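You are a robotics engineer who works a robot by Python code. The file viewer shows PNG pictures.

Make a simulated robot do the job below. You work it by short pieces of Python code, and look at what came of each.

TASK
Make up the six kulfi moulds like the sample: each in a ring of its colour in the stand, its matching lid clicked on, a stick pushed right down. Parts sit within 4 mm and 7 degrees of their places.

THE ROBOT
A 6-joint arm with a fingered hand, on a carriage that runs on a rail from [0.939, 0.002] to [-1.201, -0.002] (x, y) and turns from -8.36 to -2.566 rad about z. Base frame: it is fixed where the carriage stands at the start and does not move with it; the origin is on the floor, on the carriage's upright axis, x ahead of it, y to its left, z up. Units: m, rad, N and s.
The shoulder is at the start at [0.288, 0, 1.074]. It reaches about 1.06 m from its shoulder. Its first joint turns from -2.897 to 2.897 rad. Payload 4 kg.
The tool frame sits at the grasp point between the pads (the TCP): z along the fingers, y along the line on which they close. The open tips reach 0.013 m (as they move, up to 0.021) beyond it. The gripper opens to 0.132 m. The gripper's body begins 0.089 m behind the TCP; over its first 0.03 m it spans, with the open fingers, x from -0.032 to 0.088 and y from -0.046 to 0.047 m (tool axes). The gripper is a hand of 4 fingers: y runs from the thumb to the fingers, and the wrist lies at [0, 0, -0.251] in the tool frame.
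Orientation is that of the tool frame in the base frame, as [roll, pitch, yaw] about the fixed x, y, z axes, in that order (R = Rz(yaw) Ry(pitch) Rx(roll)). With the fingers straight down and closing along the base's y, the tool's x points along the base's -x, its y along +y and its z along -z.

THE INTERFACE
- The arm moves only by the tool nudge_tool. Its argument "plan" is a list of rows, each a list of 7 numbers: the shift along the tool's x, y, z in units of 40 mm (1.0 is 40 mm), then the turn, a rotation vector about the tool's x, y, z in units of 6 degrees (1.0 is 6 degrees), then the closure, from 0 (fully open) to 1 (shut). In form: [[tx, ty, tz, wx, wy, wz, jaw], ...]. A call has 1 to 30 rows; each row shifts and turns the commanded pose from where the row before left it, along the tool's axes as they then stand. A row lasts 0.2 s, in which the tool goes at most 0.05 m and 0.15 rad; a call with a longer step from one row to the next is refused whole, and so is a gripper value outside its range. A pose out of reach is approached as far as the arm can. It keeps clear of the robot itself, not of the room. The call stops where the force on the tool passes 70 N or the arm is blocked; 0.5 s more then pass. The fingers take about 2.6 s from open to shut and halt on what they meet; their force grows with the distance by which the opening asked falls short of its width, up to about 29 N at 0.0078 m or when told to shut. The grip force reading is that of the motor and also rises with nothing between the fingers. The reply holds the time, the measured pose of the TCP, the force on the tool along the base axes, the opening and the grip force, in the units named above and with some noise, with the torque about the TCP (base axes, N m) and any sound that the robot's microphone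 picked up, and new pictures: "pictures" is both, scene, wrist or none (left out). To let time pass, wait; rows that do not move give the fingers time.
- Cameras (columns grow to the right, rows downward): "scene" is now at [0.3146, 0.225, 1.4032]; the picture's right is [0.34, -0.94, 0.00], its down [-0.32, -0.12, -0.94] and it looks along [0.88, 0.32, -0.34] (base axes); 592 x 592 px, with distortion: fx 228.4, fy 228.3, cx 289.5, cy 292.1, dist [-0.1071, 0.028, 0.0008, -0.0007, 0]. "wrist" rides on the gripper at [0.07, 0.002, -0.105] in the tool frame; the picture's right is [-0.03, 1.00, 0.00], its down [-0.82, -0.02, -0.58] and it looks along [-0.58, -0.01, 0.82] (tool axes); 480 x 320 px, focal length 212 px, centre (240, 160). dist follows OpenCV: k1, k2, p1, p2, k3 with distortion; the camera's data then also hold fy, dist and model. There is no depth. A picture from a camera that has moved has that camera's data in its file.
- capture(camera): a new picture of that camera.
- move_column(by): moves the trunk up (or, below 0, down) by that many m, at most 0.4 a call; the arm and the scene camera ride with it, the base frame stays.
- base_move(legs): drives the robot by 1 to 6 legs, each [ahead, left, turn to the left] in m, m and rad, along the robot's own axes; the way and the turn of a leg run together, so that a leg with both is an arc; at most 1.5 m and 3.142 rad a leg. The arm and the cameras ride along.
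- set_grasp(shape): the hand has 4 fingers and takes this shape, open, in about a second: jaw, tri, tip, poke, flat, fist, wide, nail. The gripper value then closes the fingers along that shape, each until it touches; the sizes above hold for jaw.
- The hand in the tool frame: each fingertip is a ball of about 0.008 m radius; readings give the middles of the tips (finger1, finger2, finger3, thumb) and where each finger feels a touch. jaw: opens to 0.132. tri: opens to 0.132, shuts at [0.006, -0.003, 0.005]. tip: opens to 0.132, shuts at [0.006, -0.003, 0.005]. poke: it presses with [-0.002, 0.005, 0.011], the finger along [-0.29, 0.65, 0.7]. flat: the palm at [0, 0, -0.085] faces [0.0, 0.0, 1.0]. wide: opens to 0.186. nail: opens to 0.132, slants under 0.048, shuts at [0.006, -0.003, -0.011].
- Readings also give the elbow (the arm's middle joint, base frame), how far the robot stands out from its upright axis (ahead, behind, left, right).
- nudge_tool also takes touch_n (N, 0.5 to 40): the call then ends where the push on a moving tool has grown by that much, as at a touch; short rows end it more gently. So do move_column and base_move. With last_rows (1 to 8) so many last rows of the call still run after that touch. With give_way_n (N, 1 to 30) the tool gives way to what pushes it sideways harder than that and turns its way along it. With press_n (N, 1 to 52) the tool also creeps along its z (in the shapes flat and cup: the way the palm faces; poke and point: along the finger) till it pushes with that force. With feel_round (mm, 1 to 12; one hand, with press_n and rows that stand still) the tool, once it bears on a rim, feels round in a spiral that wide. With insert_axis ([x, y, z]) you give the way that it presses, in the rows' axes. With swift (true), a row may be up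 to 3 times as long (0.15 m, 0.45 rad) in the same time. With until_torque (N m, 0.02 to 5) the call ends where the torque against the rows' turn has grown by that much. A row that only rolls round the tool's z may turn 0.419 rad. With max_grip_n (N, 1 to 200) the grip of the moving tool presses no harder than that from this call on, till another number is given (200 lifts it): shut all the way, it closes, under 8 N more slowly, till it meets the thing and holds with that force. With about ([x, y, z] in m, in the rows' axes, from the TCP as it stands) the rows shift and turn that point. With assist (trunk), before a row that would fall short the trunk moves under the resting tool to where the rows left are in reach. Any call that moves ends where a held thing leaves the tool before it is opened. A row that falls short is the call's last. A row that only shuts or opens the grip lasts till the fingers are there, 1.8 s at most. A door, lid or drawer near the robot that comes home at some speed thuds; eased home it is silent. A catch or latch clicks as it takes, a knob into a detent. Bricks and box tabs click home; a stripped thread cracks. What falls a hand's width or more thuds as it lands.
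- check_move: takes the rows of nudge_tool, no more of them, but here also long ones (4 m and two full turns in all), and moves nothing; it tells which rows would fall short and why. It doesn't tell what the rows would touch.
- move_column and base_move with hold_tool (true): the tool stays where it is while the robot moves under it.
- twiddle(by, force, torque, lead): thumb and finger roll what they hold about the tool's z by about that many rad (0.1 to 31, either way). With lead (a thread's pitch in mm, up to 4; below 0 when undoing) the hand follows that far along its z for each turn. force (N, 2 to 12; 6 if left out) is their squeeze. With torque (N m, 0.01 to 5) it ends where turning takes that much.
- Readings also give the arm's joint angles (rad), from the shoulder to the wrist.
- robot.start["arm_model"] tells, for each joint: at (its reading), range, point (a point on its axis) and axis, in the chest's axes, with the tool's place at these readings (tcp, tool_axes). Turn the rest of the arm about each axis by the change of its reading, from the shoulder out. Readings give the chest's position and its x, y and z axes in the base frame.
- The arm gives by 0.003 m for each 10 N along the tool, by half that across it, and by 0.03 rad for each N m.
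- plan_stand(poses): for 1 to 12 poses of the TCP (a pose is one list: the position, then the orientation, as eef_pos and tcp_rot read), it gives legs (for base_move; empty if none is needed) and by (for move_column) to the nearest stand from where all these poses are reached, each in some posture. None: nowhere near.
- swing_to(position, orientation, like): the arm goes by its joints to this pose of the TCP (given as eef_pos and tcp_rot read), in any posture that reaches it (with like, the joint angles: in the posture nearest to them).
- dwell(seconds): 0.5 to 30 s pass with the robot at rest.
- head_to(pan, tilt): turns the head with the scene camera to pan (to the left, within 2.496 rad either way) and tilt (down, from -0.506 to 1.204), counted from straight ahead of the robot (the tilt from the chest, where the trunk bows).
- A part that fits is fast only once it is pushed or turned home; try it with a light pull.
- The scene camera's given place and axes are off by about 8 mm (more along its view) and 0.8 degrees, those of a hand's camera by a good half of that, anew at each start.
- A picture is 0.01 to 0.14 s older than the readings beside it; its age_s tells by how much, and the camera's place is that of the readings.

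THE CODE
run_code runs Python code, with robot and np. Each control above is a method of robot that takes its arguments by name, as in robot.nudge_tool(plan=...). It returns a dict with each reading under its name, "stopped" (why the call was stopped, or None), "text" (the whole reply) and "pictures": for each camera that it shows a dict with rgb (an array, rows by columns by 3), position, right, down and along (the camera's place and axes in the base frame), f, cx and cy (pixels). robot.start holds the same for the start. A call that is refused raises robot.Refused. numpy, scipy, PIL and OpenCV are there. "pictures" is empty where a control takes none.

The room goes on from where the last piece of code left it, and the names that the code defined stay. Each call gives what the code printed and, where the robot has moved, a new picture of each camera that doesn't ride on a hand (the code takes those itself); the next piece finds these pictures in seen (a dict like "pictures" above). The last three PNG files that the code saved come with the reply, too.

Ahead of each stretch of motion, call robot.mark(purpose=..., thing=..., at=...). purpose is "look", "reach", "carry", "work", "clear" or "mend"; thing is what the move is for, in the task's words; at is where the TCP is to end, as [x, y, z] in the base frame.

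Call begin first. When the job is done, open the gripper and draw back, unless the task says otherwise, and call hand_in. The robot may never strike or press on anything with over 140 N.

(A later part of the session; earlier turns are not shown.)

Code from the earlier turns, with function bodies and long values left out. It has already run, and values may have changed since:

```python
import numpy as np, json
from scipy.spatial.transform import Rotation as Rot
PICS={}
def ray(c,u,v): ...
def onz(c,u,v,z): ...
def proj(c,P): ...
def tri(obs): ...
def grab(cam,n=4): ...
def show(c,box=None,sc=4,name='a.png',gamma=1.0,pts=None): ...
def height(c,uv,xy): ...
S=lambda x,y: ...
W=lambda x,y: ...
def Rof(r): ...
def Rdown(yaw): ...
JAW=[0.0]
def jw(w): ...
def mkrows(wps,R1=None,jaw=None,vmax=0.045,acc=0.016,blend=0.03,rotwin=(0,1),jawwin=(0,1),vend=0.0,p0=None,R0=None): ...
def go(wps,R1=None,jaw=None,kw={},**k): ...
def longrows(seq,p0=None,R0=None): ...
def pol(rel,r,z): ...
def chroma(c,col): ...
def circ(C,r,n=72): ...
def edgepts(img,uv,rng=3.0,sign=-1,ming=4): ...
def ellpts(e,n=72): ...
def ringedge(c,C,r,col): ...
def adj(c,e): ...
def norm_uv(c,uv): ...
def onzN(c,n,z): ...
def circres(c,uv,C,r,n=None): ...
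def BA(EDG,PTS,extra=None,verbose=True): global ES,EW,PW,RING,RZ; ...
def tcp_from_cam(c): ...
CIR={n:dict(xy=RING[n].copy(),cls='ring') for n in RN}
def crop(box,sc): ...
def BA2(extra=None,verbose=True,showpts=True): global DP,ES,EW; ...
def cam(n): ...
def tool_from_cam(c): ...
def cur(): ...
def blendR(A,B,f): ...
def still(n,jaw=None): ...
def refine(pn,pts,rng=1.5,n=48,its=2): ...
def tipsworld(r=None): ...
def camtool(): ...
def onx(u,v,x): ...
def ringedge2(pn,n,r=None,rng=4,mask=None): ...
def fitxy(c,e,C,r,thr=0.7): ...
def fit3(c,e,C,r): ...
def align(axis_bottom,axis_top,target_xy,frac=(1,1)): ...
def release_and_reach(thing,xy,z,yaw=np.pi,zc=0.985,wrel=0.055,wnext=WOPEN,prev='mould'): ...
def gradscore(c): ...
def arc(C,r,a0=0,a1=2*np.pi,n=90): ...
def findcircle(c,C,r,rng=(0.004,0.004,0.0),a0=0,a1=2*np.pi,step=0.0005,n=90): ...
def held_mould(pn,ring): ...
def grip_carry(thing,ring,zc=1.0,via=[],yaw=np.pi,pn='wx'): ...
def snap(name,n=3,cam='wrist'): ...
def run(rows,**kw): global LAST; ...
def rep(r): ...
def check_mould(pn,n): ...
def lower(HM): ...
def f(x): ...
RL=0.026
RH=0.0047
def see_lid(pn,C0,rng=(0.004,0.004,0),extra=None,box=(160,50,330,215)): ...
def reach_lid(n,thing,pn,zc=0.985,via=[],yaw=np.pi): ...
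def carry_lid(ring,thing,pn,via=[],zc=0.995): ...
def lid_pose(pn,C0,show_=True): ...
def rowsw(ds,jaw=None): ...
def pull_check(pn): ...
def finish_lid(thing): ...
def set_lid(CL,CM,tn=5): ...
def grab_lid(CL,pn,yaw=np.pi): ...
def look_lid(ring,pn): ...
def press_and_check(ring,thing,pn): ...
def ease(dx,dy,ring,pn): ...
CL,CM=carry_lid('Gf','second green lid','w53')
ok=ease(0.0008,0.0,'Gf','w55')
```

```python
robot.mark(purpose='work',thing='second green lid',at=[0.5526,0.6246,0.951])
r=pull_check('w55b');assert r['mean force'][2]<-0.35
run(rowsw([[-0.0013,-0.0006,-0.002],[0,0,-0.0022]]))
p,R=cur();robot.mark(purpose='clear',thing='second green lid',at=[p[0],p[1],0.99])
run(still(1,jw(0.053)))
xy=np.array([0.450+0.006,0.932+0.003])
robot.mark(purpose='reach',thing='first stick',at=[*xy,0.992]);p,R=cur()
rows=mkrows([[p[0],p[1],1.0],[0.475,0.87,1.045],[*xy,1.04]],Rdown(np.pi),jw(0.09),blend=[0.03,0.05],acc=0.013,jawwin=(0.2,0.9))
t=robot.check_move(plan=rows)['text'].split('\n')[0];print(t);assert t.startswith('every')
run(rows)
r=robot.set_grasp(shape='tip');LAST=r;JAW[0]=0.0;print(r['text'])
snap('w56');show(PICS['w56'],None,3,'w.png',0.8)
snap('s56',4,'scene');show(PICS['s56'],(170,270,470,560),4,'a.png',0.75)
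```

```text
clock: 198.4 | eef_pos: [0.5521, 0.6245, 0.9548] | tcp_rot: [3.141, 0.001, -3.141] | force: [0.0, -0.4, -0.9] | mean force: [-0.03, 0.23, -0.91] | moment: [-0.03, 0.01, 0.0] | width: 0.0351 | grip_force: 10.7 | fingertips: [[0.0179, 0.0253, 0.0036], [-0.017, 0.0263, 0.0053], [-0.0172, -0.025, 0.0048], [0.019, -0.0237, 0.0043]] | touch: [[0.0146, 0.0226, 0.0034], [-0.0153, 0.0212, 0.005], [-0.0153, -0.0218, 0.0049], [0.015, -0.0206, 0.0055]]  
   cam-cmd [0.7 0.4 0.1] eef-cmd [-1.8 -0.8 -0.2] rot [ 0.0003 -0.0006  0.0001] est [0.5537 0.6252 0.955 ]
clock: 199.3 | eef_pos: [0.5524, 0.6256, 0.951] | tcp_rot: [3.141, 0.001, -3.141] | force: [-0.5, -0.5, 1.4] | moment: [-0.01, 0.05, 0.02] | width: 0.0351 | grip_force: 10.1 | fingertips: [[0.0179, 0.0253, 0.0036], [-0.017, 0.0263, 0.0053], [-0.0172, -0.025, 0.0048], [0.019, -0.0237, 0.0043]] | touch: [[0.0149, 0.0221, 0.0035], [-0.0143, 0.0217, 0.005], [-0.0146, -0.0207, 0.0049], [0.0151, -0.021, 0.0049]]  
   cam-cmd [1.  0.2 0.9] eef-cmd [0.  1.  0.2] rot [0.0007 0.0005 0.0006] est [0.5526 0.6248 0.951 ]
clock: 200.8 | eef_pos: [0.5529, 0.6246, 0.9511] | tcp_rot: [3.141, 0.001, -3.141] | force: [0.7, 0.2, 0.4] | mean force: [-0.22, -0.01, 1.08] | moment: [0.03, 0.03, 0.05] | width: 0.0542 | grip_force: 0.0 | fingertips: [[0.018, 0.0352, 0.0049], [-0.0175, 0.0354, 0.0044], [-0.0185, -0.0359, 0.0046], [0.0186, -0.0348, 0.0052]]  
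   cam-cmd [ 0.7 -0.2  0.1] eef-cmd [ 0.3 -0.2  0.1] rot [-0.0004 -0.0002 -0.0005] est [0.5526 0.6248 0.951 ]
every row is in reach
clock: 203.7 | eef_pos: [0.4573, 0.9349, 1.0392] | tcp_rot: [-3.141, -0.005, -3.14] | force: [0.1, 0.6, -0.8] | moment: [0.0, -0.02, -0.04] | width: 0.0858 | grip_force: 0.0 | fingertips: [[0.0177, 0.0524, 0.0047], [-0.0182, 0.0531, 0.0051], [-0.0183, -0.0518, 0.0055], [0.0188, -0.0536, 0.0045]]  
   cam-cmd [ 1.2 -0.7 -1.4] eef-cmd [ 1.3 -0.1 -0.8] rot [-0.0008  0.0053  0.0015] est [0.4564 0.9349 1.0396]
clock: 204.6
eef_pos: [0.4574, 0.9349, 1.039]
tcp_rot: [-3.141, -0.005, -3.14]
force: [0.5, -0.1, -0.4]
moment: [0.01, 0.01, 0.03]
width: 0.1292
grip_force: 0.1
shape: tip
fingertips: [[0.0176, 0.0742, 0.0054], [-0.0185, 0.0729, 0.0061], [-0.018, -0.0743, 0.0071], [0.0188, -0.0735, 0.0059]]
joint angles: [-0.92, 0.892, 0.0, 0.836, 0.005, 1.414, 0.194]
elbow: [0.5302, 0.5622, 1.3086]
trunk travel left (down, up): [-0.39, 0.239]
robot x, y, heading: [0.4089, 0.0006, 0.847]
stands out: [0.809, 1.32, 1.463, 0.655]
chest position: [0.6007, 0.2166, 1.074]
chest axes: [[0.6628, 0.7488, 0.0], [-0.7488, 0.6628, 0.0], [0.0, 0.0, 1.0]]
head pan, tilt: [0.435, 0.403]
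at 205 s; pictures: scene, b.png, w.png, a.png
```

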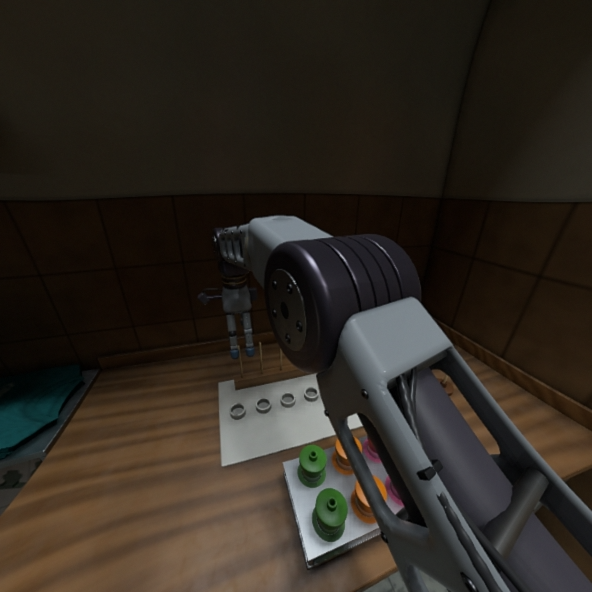

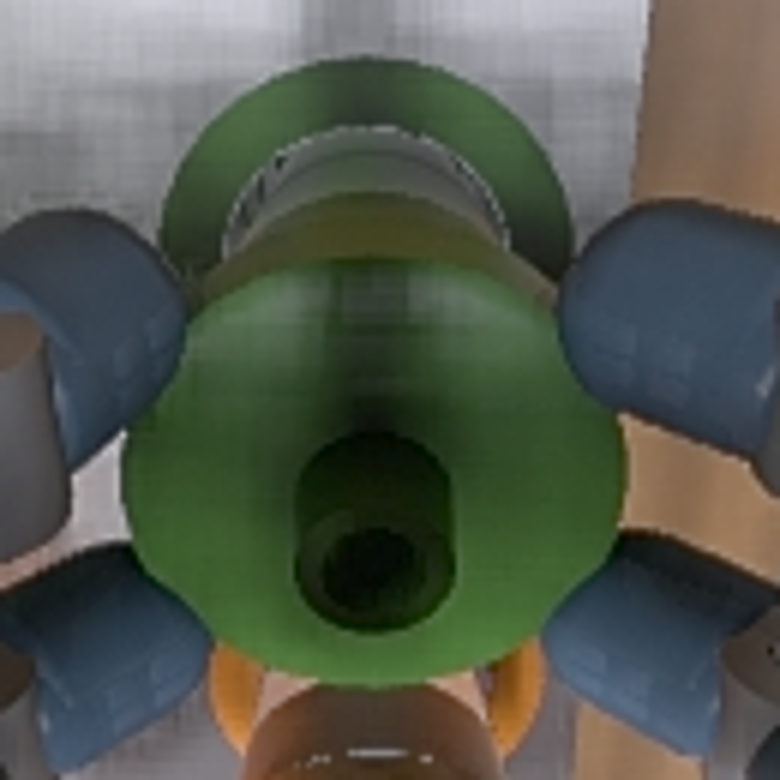

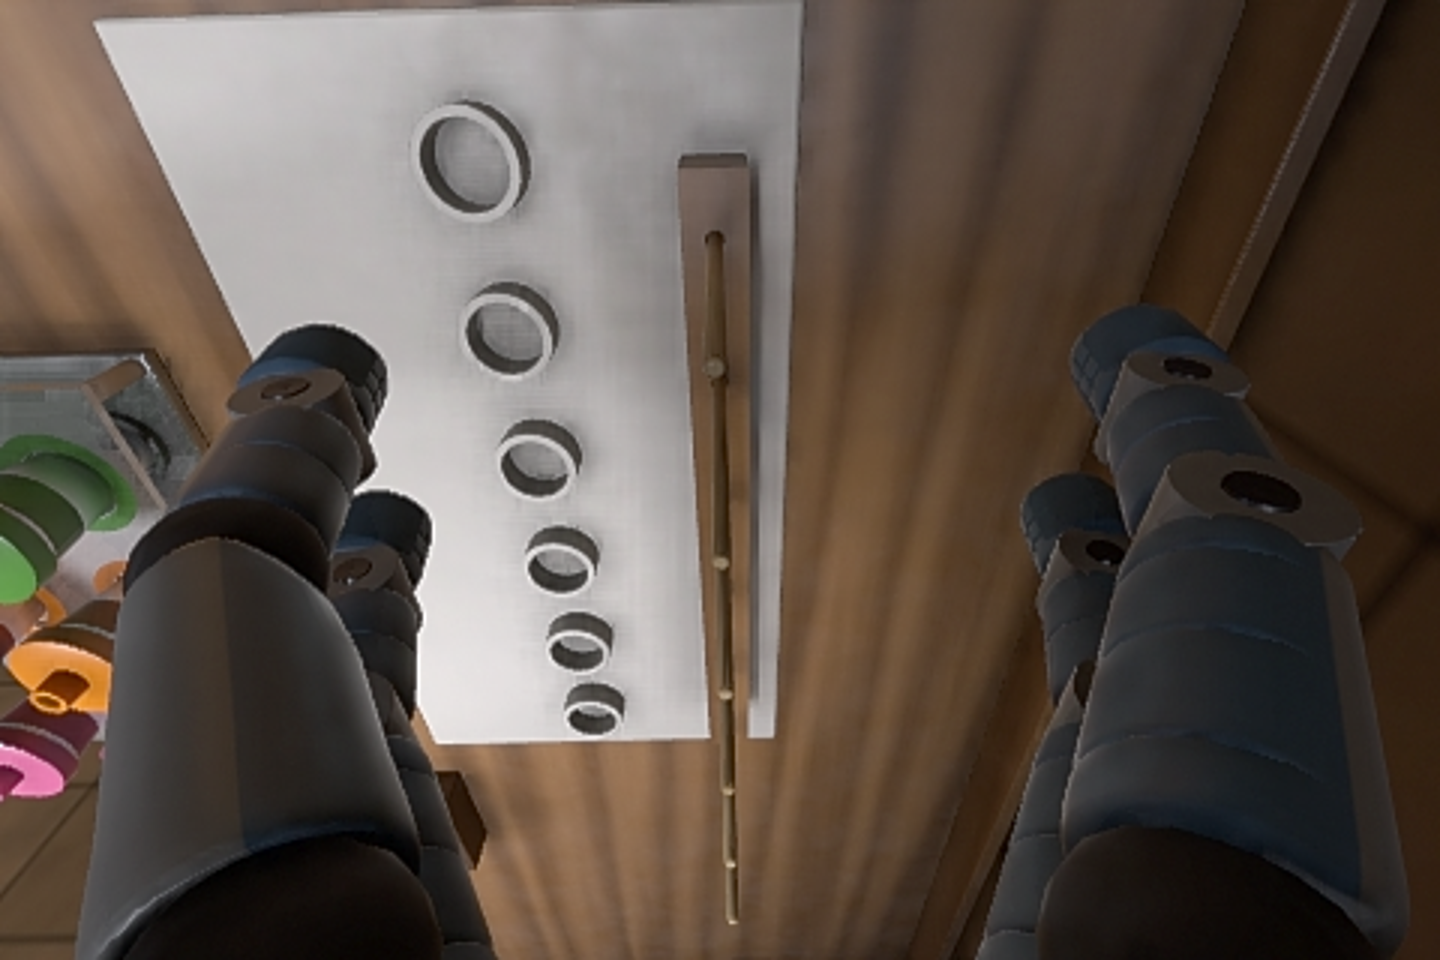

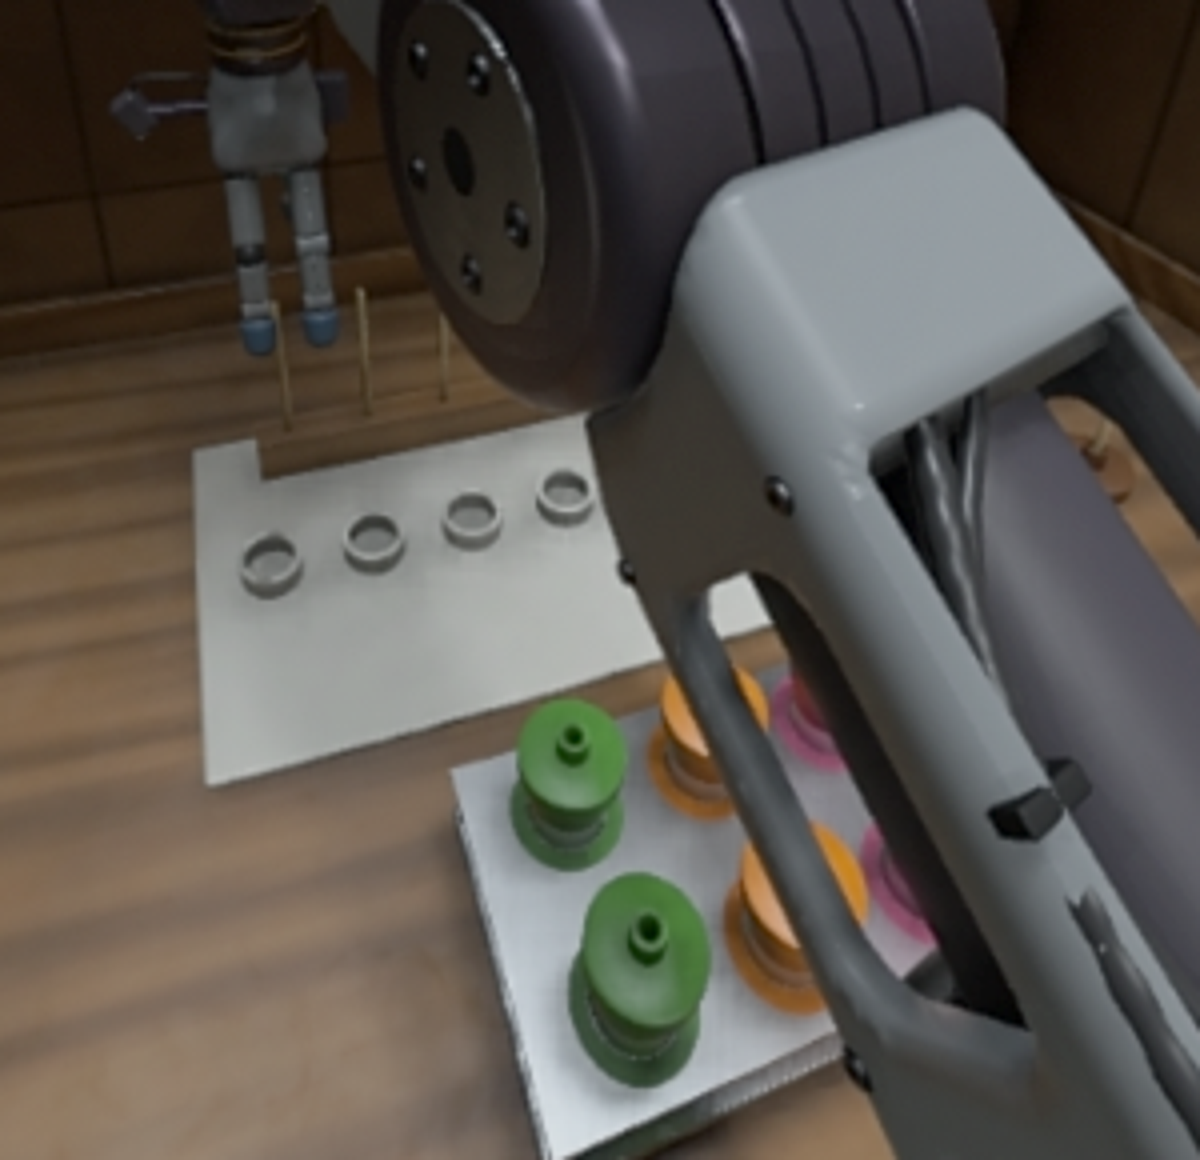

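```python
k=lambda pn,x,y,s=3:(cam(pn),x/s-.5,y/s-.5)
show(PICS['w56'],(215,65,265,320),5,'w.png',0.6)
print(tri([k('w56',715,368),k('w4',1360,197)]))
print(tri([k('w56',721,563),k('w18',995,803)]))
print(tri([k('w56',724.5,695),k('w18',686,813)]))
print(tri([k('w56',728,790),k('w18',62,826)]))
for n,(x,y) in enumerate([(715,368),(721,563),(724.5,695),(728,790),(730.5,864),(733,921)]):print(onz(*k('w56',x,y),1.008))
print('hole',onz(*k('w56',714.5,239),0.892))
show(PICS['w3'],(230,215,290,320),10,'a.png',0.7)
show(PICS['s2'],(400,355,470,440),12,'b.png',0.7)
```

```text
(array([0.4499, 0.933 , 1.0065]), [array([-0. , -0.1]), array([0. , 0.1])])
(array([0.5104, 0.933 , 1.0077]), [array([0.2, 0.2]), array([ 0.2, -0.4])])
(array([0.5695, 0.9327, 1.0087]), [array([0.1, 0.1]), array([ 0.1, -0.2])])
(array([0.6795, 0.9313, 0.9972]), [array([-0.5, 12.1]), array([ 30.3, -20.8])])
[0.4492 0.933  1.008 ]
[0.5099 0.9329 1.008 ]
[0.5702 0.9326 1.008 ]
[0.6298 0.9327 1.008 ]
[0.6911 0.9327 1.008 ]
[0.7514 0.933  1.008 ]
hole [0.4492 0.9326 0.892 ]
at 205 s; pictures: w.png, a.png, b.png
```

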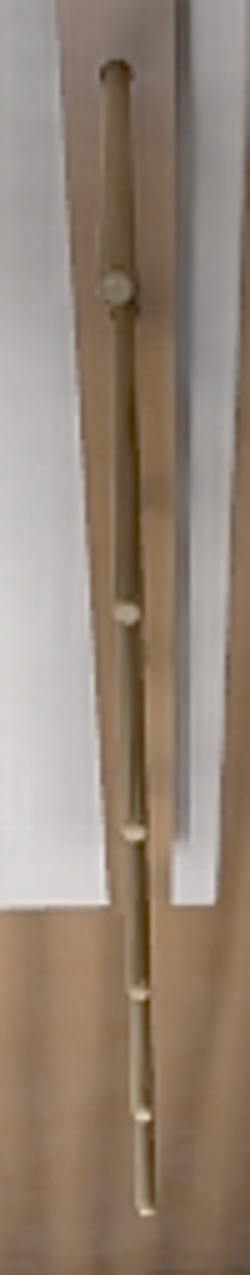

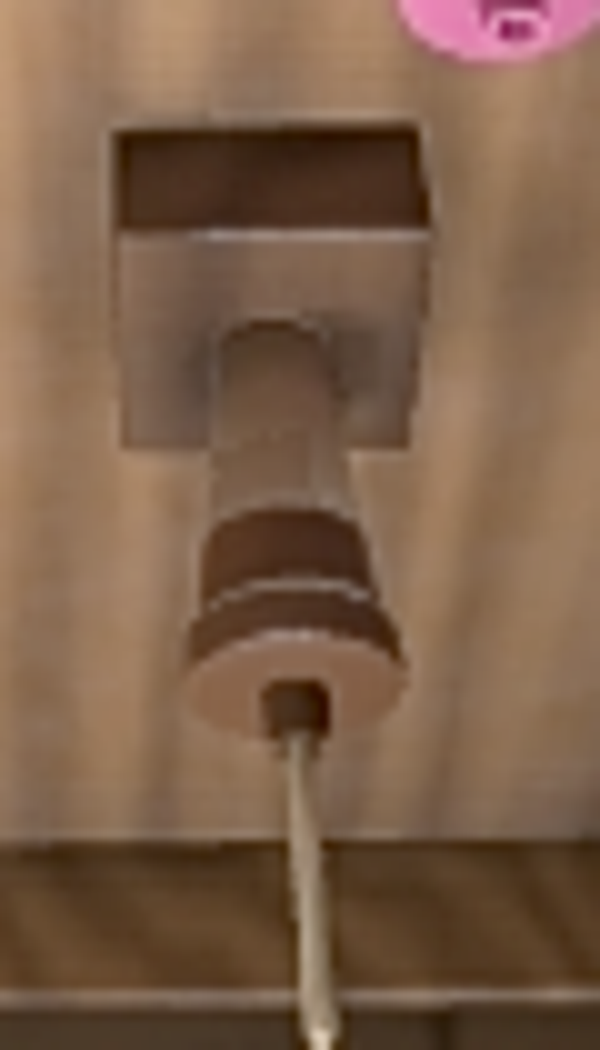

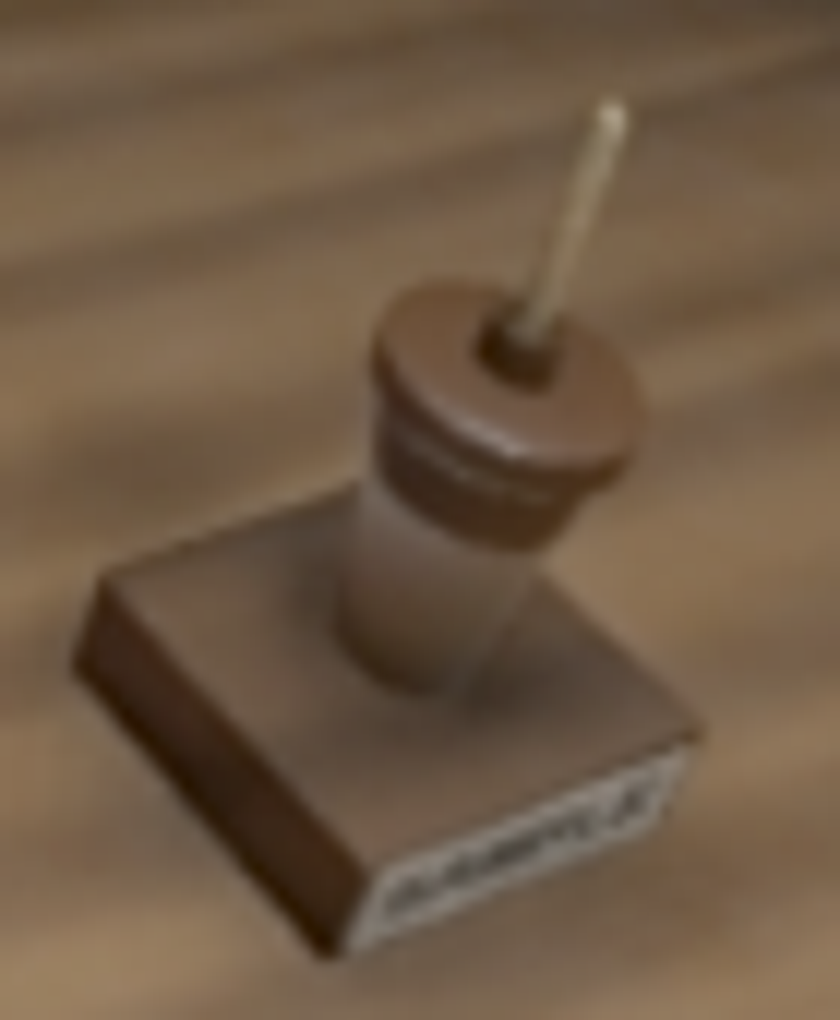

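```python
A=crop((230,215),10);B=crop((400,355),12)
lidc,e1=tri([(cam('w3'),*A(296,688)),(cam('s2'),*B(508,372))]);bt,e2=tri([(cam('w3'),*A(298,745)),(cam('s2'),*B(532,325))]);tp,e3=tri([(cam('w3'),*A(321,1035)),(cam('s2'),*B(613,110))])
print('sample lid',lidc,e1,'boss',bt,e2,'stick top',tp,e3,'out',tp[2]-bt[2])
STK=[np.array([0.4497+0.06*i,0.9328]) for i in range(6)]
PINCH=np.array([0.006,-0.003,0.005])
xy=STK[0]-(Rdown(np.pi)@PINCH)[:2]
go([[*xy,0.997]],Rdown(np.pi),jw(0.034),vmax=0.008,acc=0.008)
r=run(still(1))
snap('w57');show(PICS['w57'],None,3,'w.png',0.7)
```

```text
sample lid [0.919  0.6718 0.9678] [array([-0. , -0.1]), array([-0. , -0.1])] boss [0.921  0.6718 0.9796] [array([0.1, 0.2]), array([0. , 0.2])] stick top [0.9211 0.6727 1.0352] [array([0.4, 0.5]), array([0.1, 0.5])] out 0.05558074095962173
clock: 206.4 | eef_pos: [0.4548, 0.9366, 0.9968] | tcp_rot: [-3.141, -0.005, -3.14] | force: [0.7, -0.7, 0.4] | moment: [-0.01, 0.01, -0.02] | width: 0.0456 | grip_force: 0.6 | fingertips: [[0.0187, 0.0276, 0.0043], [-0.0179, 0.027, 0.005], [-0.0183, -0.0268, 0.0058], [0.0189, -0.0349, 0.0051]]  
   cam-cmd [ 1.8  0.2 -1.5] eef-cmd [-0.9  0.8 -0.2] rot [-0.0001  0.0054  0.0016] est [0.4559 0.936  0.9967]
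clock: 207.2 | eef_pos: [0.4548, 0.9366, 0.997] | tcp_rot: [-3.141, -0.005, -3.14] | force: [-0.4, 0.0, 0.1] | mean force: [-0.09, 0.32, -0.15] | moment: [0.01, 0.0, -0.01] | width: 0.0337 | grip_force: 0.0 | fingertips: [[0.0182, 0.025, 0.0052], [-0.0183, 0.0237, 0.005], [-0.0177, -0.0248, 0.0056], [0.0191, -0.0256, 0.0056]]  
   cam-cmd [ 1.7  0.1 -1. ] eef-cmd [-1.1  0.6  0.3] rot [-0.      0.0035  0.001 ] est [0.4559 0.936  0.9967]
at 207 s; pictures: scene, w.png
```

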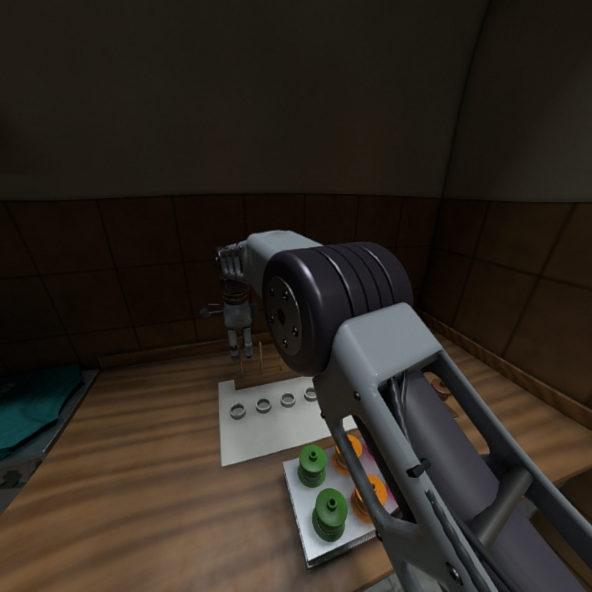

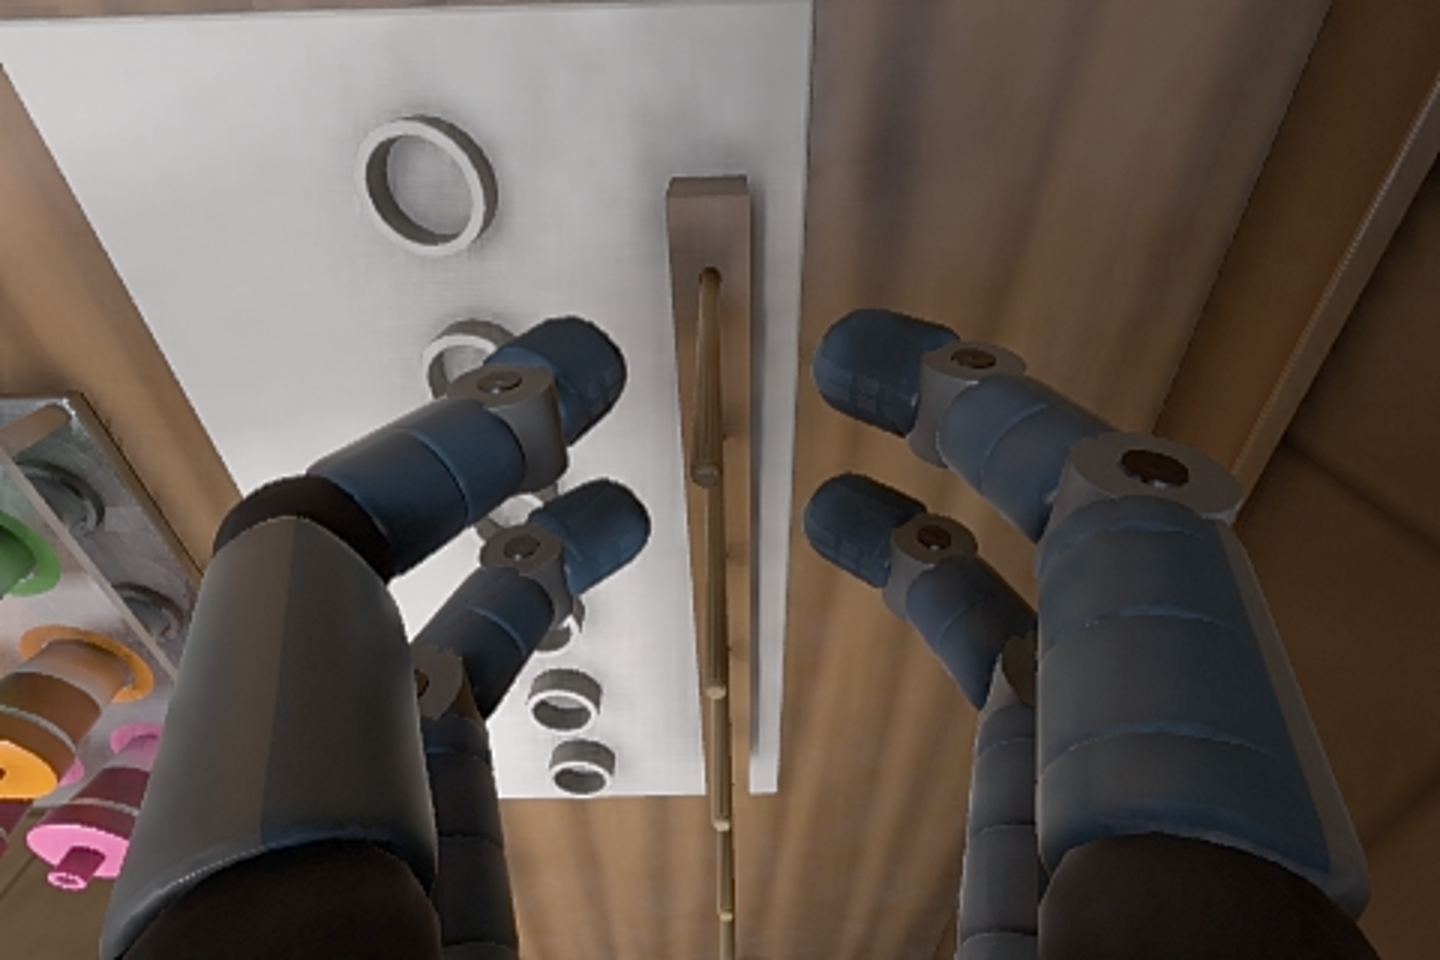

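```python
p,R=cur()
T=onz(*k('w57',706,476),1.0077);H=onz(*k('w57',709,277),0.892);print('top',T,R.T@(T-p),'hole',H,R.T@(H-p))
print(tri([k('w57',706,476),k('w56',715,368),k('w4',1360,197)]))
PINCH=np.array([0.0184,0.0,0.005])
xy=T[:2]-(R@PINCH)[:2]
go([[*xy,0.997]],None,jw(0.024),vmax=0.008,acc=0.006)
r=run(still(1,1.0),max_grip_n=6)
snap('w58');show(PICS['w58'],(170,60,320,220),6,'w.png',0.7)
```

```text
top [0.4499 0.9326 1.0077] [ 0.006  -0.0034 -0.011 ] hole [0.4499 0.932  0.892 ] [ 0.0058 -0.004   0.1047]
(array([0.4499, 0.9327, 1.007 ]), [array([ 0.2, -0.7]), array([-0.4,  0.3]), array([0.4, 0.4])])
clock: 208.3 | eef_pos: [0.4691, 0.9325, 0.9955] | tcp_rot: [3.141, -0.005, -3.14] | force: [0.7, 0.3, 0.0] | moment: [0.0, 0.0, -0.01] | width: 0.0226 | grip_force: 0.1 | fingertips: [[0.0181, 0.0155, 0.0044], [-0.0185, 0.0162, 0.0037], [-0.0174, -0.0159, 0.004], [0.019, -0.0168, 0.0031]]  
   cam-cmd [ 0.5 -0.3 -1.7] eef-cmd [ 0.8 -0.1 -1.5] rot [0.0007 0.0035 0.0009] est [0.4685 0.9325 0.9964]
clock: 209.6 | eef_pos: [0.4689, 0.9325, 0.9953] | tcp_rot: [-3.141, -0.005, -3.14] | force: [0.3, 1.2, 0.7] | mean force: [-0.23, 0.04, 0.09] | moment: [0.01, 0.0, 0.03] | width: 0.0007 | grip_force: 5.2 | fingertips: [[0.0177, 0.0113, 0.0053], [-0.0177, 0.0084, 0.0063], [-0.0174, -0.0062, 0.0061], [0.0195, -0.0085, 0.0048]] | touch: [[0.0177, 0.0037, 0.0049], -, -, [0.0182, -0.0013, 0.0056]]  
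   cam-cmd [ 0.2 -0.2 -1.3] eef-cmd [ 0.4 -0.  -1.1] rot [-0.0003  0.0021  0.0006] est [0.4686 0.9325 0.9963]
at 210 s; pictures: scene, w.png
```

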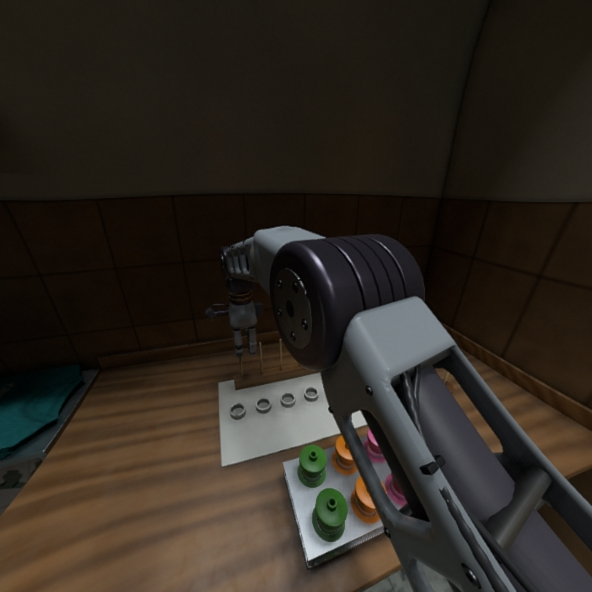

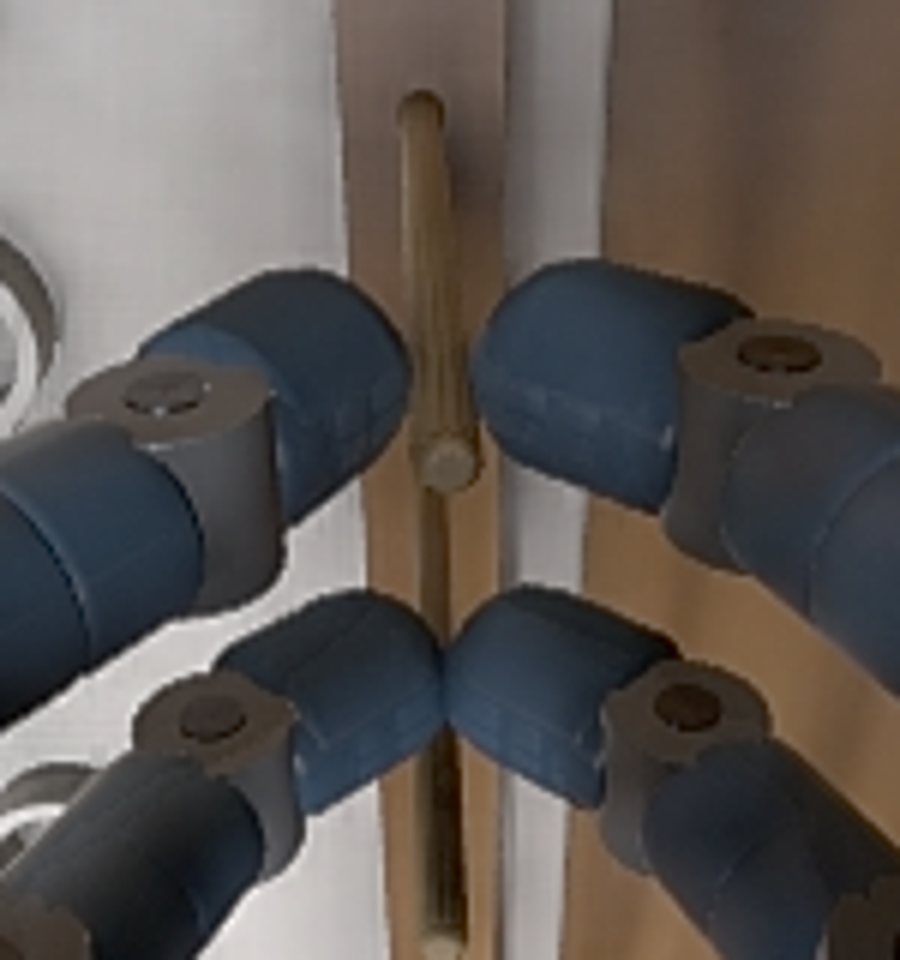

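```python
def carry_stick(ring,thing,pn,zc=1.114,via=None):
    xy=CIR[ring]['xy']+[0.0184,-0.0003];robot.mark(purpose='carry',thing=thing,at=[*xy,0.998]);p,R=cur()
    mid=[p[0]+(xy[0]-p[0])*0.3,0.80,zc] if via is None else via
    rows=mkrows([[p[0],p[1],1.065],mid,[*xy,zc]],Rdown(np.pi),blend=[0.025,0.06],acc=0.012,vmax=0.042,rotwin=(0.2,0.9))
    t=robot.check_move(plan=rows)['text'].split('\n')[0];assert t.startswith('every'),t
    run(rows);snap(pn,4);snap('s'+pn[1:],4,'scene')
carry_stick('Pn','first stick','w59')
show(PICS['w59'],(200,40,290,150),10,'w.png',0.7)
show(PICS['s59'],(350,380,500,520),7,'a.png',0.7)
show(PICS['w59'],None,2,'b.png',0.7)
```

```text
clock: 213.4 | eef_pos: [0.7203, 0.5444, 1.1171] | tcp_rot: [-3.136, -0.002, -3.14] | force: [-0.2, -0.4, -0.2] | moment: [0.02, 0.04, 0.01] | width: 0.0 | grip_force: 6.2 | fingertips: [[0.0181, 0.0099, 0.0054], [-0.0173, 0.0077, 0.0051], [-0.0178, -0.0035, 0.0055], [0.0191, -0.0067, 0.005]] | touch: [[0.0189, 0.0043, 0.0047], -, -, [0.0179, -0.0006, 0.0051]]  
   cam-cmd [-0.1  0.1  0.6] eef-cmd [-1.2  0.4  3.1] rot [-0.0055  0.0019  0.0011] est [0.7213 0.5441 1.1146]
at 213 s; pictures: scene, w.png, a.png, b.png
```

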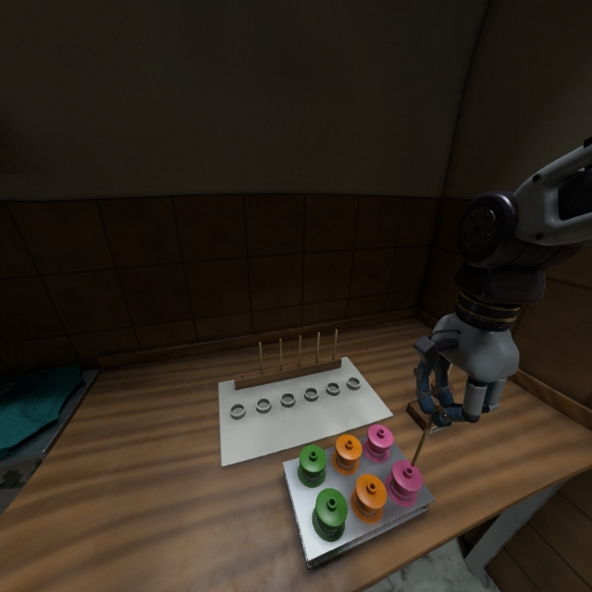

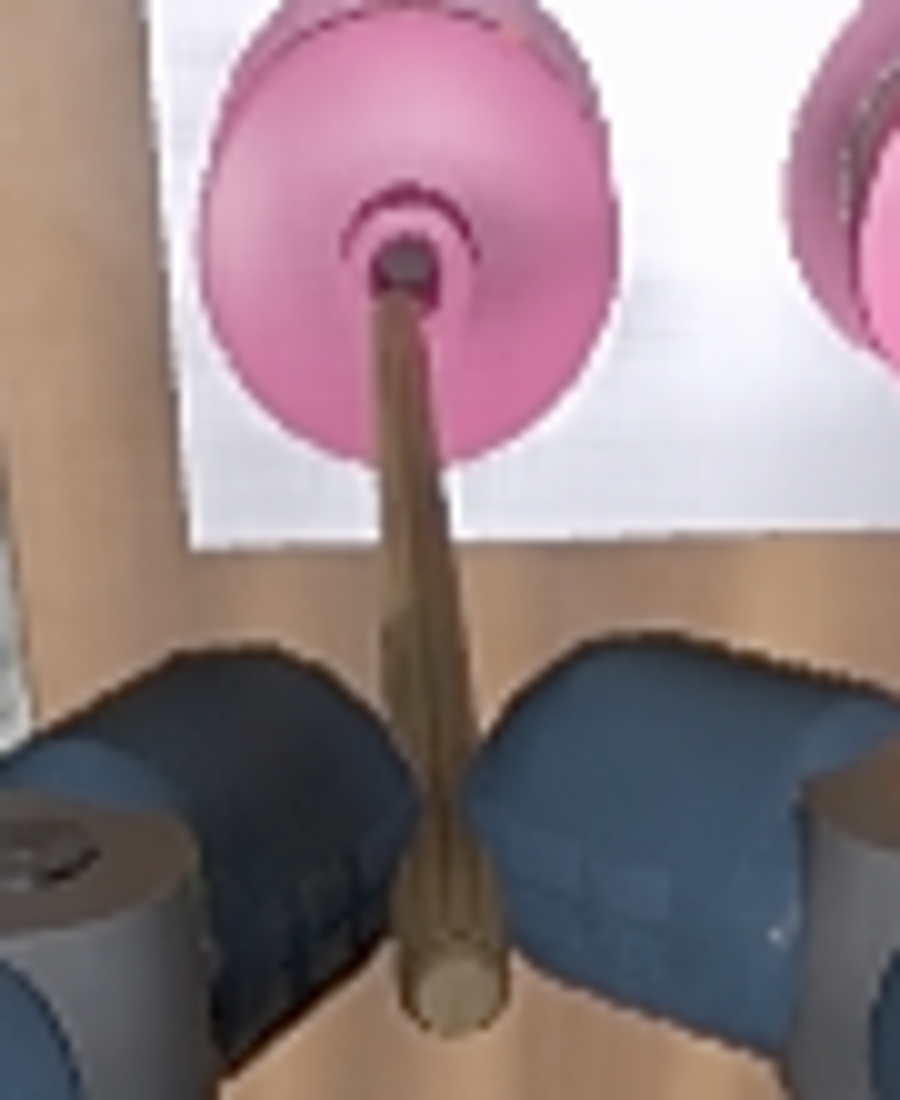

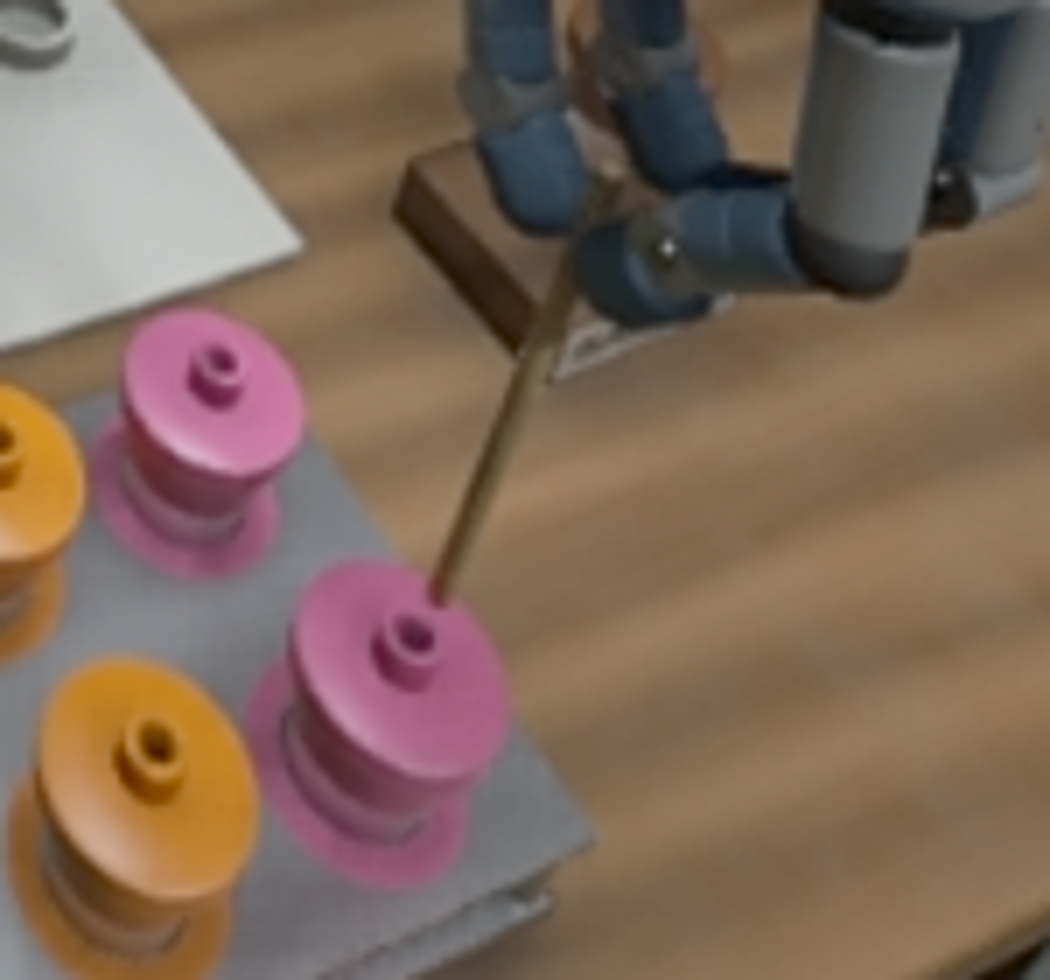

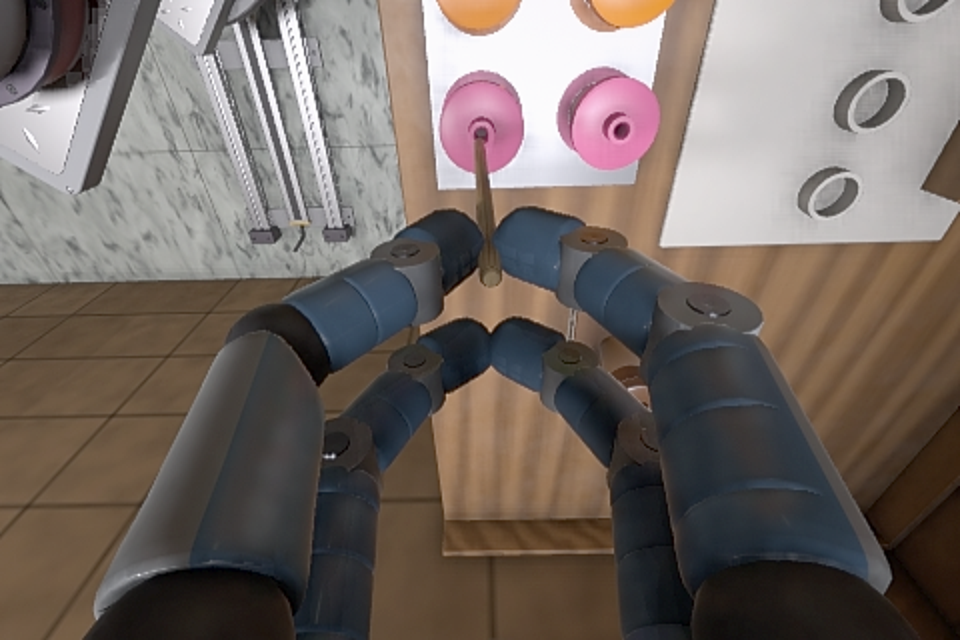

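```python
A=crop((200,40),10);B=crop((350,380),7)
cw,cs=cam('w59'),cam('s59');p,R=cur()
Hh,e=tri([(cw,*A(406,272)),(cs,*B(412,634))]);print('hole',Hh,e)
Tb,e=tri([(cw,*A(397,312)),(cs,*B(438,596))]);print('end',Tb,e,R.T@(Tb-p))
Tt,e=tri([(cw,*A(455,995)),(cs,*B(611,174))]);print('top',Tt,e,R.T@(Tt-p),'len',np.linalg.norm(Tt-Tb))
C,s_=findcircle(cw,[*CIR['Pn']['xy'],0.9465],RL,(0.004,0.004,0),step=0.001);print('lid',C,s_)
C2,s_=findcircle(cw,[C[0],C[1],0.9597],RH,(0.002,0.002,0),np.pi-2.2,np.pi+2.2,step=0.0005,n=30);print('hole',C2,s_,onz(cw,*A(406,272),0.9597))
for L in (0.145,0.15,0.155):print(L,onz(cw,*A(397,312),p[2]+0.0114-L))
print('top',onz(cw,*A(455,995),p[2]+0.0114))
```

```text
hole [0.7024 0.5444 0.9602] [array([-0.2,  0.2]), array([-0.2, -0.1])]
end [0.7027 0.5431 0.9799] [array([-0.4,  0.4]), array([-0.3, -0.1])] [ 0.0185 -0.0006  0.1348]
top [0.7023 0.5462 1.1281] [array([ 0. , -0.1]), array([ 0., -0.])] [ 0.019   0.0021 -0.0134] len 0.14826739421862392
lid [0.702  0.545  0.9465] 9.909387073914687
hole [0.7031 0.5446 0.9597] 11.754698964024188 [0.7024 0.5446 0.9597]
0.145 [0.7021 0.5436 0.981 ]
0.15 [0.7032 0.5435 0.976 ]
0.155 [0.7042 0.5435 0.971 ]
top [0.7035 0.5462 1.126 ]
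at 213 s; pictures: none, as the robot has not moved
```

```python
def insert_stick(Tb,Tt,Hxy,thing,tn=3):
    p,R=cur();d=(Tt-Tb)/np.linalg.norm(Tt-Tb)
    Q=Rot.from_rotvec(np.cross(d,[0,0,1])).as_matrix();b=p+Q@(Tb-p)
    xy=p[:2]+np.array(Hxy)-b[:2];zend=p[2]-(b[2]-0.853)
    robot.mark(purpose='work',thing=thing,at=[*xy,zend+0.008])
    rows=mkrows([[*xy,p[2]-0.008]],Q@R,vmax=0.005,acc=0.006)
    n=int(np.ceil((p[2]-0.008-zend)/0.005));st=(p[2]-0.008-zend)/n
    rows+=[[*(float(v) for v in (Q@R).T@[0,0,-st]/0.04),0,0,0,JAW[0]]]*n
    r=run(rows,touch_n=tn);print('end z',b[2]-p[2]+cur()[0][2],'top z',Tt[2]-p[2]+cur()[0][2]);return r
r=insert_stick(np.array([0.7027,0.5434,0.9795]),np.array([0.7025,0.5462,1.1275]),[0.7025,0.5446],'first stick')
snap('w60');show(PICS['w60'],(170,60,320,220),6,'w.png',0.7)
snap('s60',4,'scene');show(PICS['s60'],(350,400,500,540),7,'a.png',0.7)
```

```text
clock: 219.2 | eef_pos: [0.7189, 0.5429, 1.0029] | tcp_rot: [3.129, 0.004, 3.141] | force: [0.5, 0.3, -0.4] | moment: [-0.01, -0.02, -0.02] | width: 0.0 | grip_force: 6.6 | fingertips: [[0.0178, 0.0059, 0.004], [-0.0173, 0.0077, 0.0051], [-0.0178, -0.0035, 0.0055], [0.0195, -0.0025, 0.0033]] | STOPPED: stopped in row 26: the force on the tool changed by as much as was asked
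   cam-cmd [-1.2 -0.9 -0.7] eef-cmd [-2.4  0.2  0.7] rot [-0.0043 -0.006   0.0002] est [0.7206 0.5426 1.0022]
end z 0.8670714534823954 top z 1.0150344770986097
at 219 s; pictures: scene, w.png, a.png
```

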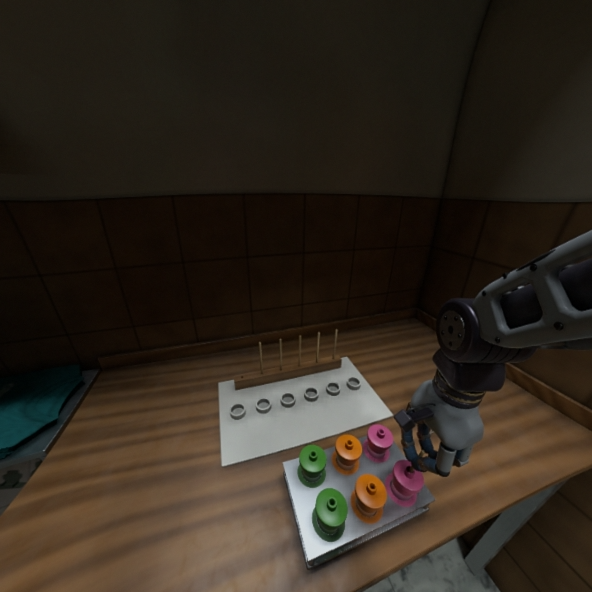

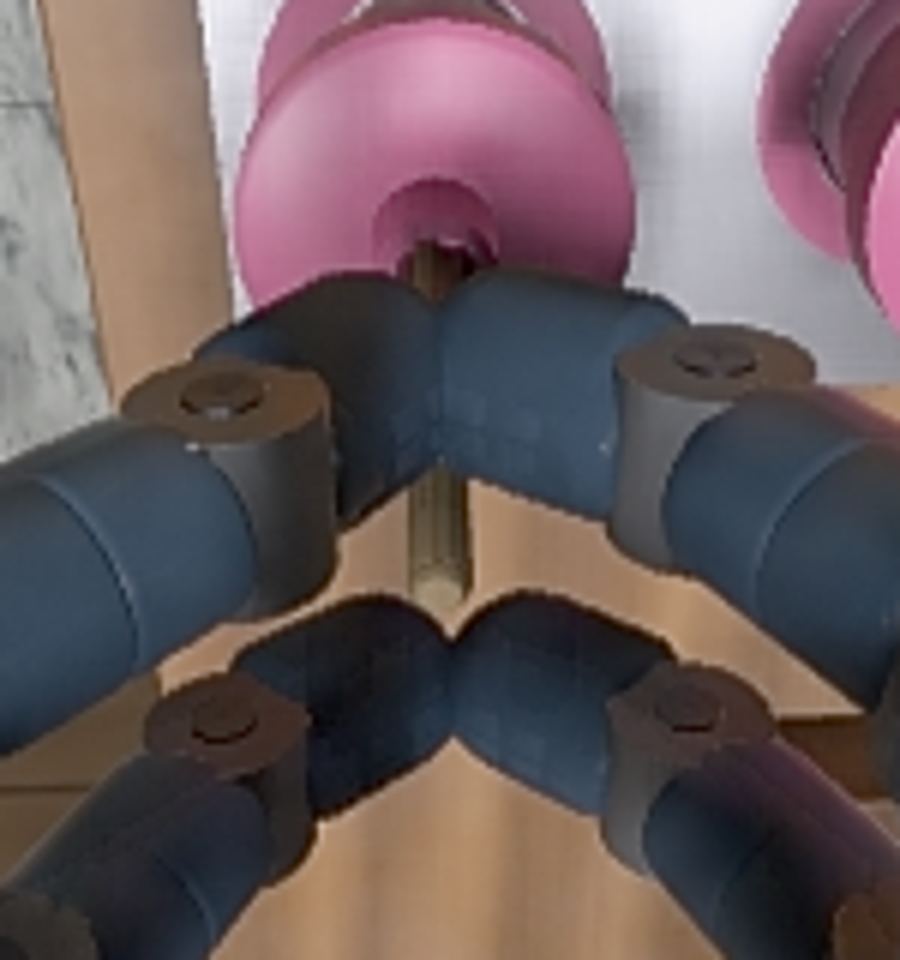

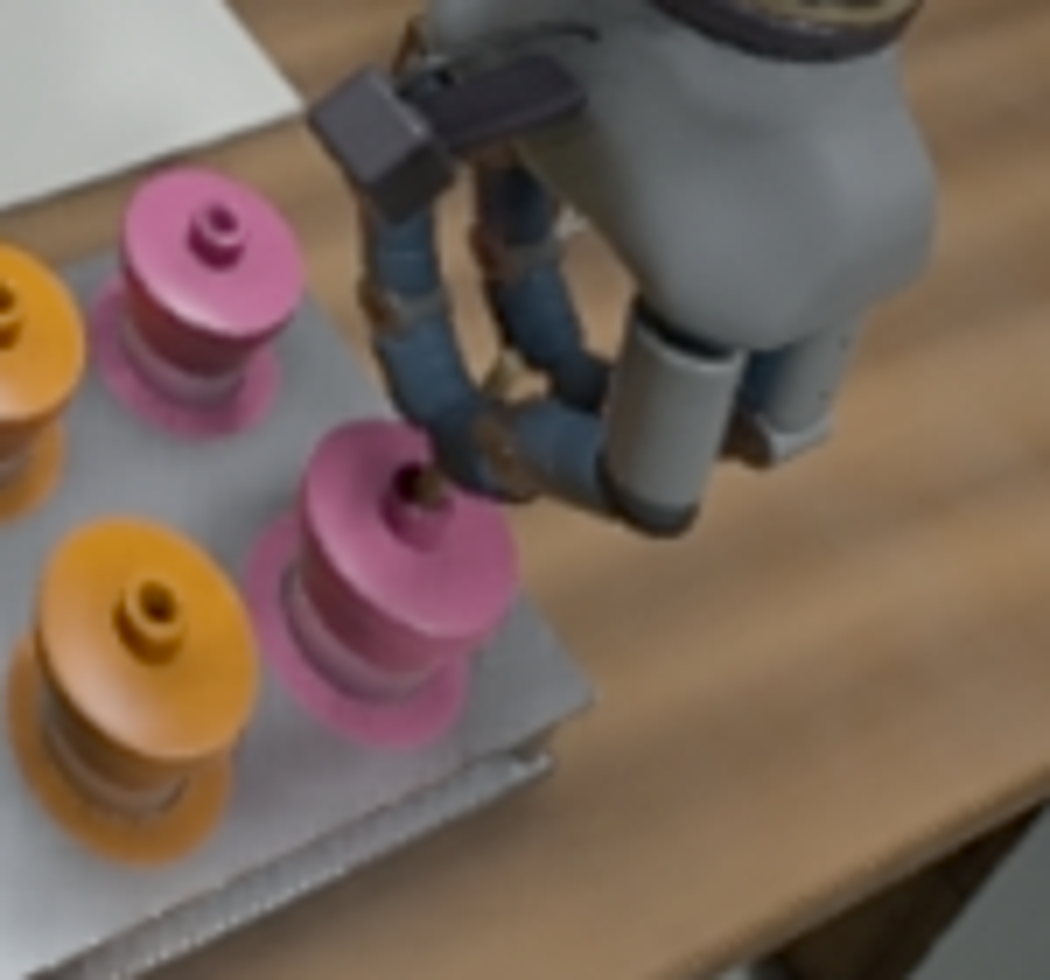

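```python
robot.mark(purpose='clear',thing='first stick',at=list(cur()[0]))
r=run(still(1,jw(0.03)))
snap('w61',4);show(PICS['w61'],(170,40,320,200),6,'w.png',0.7)
snap('s61',4,'scene');show(PICS['s61'],(350,400,500,540),7,'a.png',0.7)
```

```text
clock: 220.2 | eef_pos: [0.719, 0.543, 1.0029] | tcp_rot: [3.129, 0.006, 3.141] | force: [-0.1, -0.6, -0.2] | mean force: [-0.04, 0.05, -0.03] | moment: [0.02, 0.0, 0.04] | width: 0.03 | grip_force: 0.0 | fingertips: [[0.0184, 0.0226, 0.005], [-0.0186, 0.0237, 0.0052], [-0.0177, -0.0217, 0.0048], [0.0191, -0.0236, 0.0049]]  
   cam-cmd [-0.5 -0.7 -0.7] eef-cmd [-1.6  0.4  0.7] rot [-0.0027 -0.005   0.0001] est [0.7205 0.5426 1.0022]
at 220 s; pictures: scene, w.png, a.png
```

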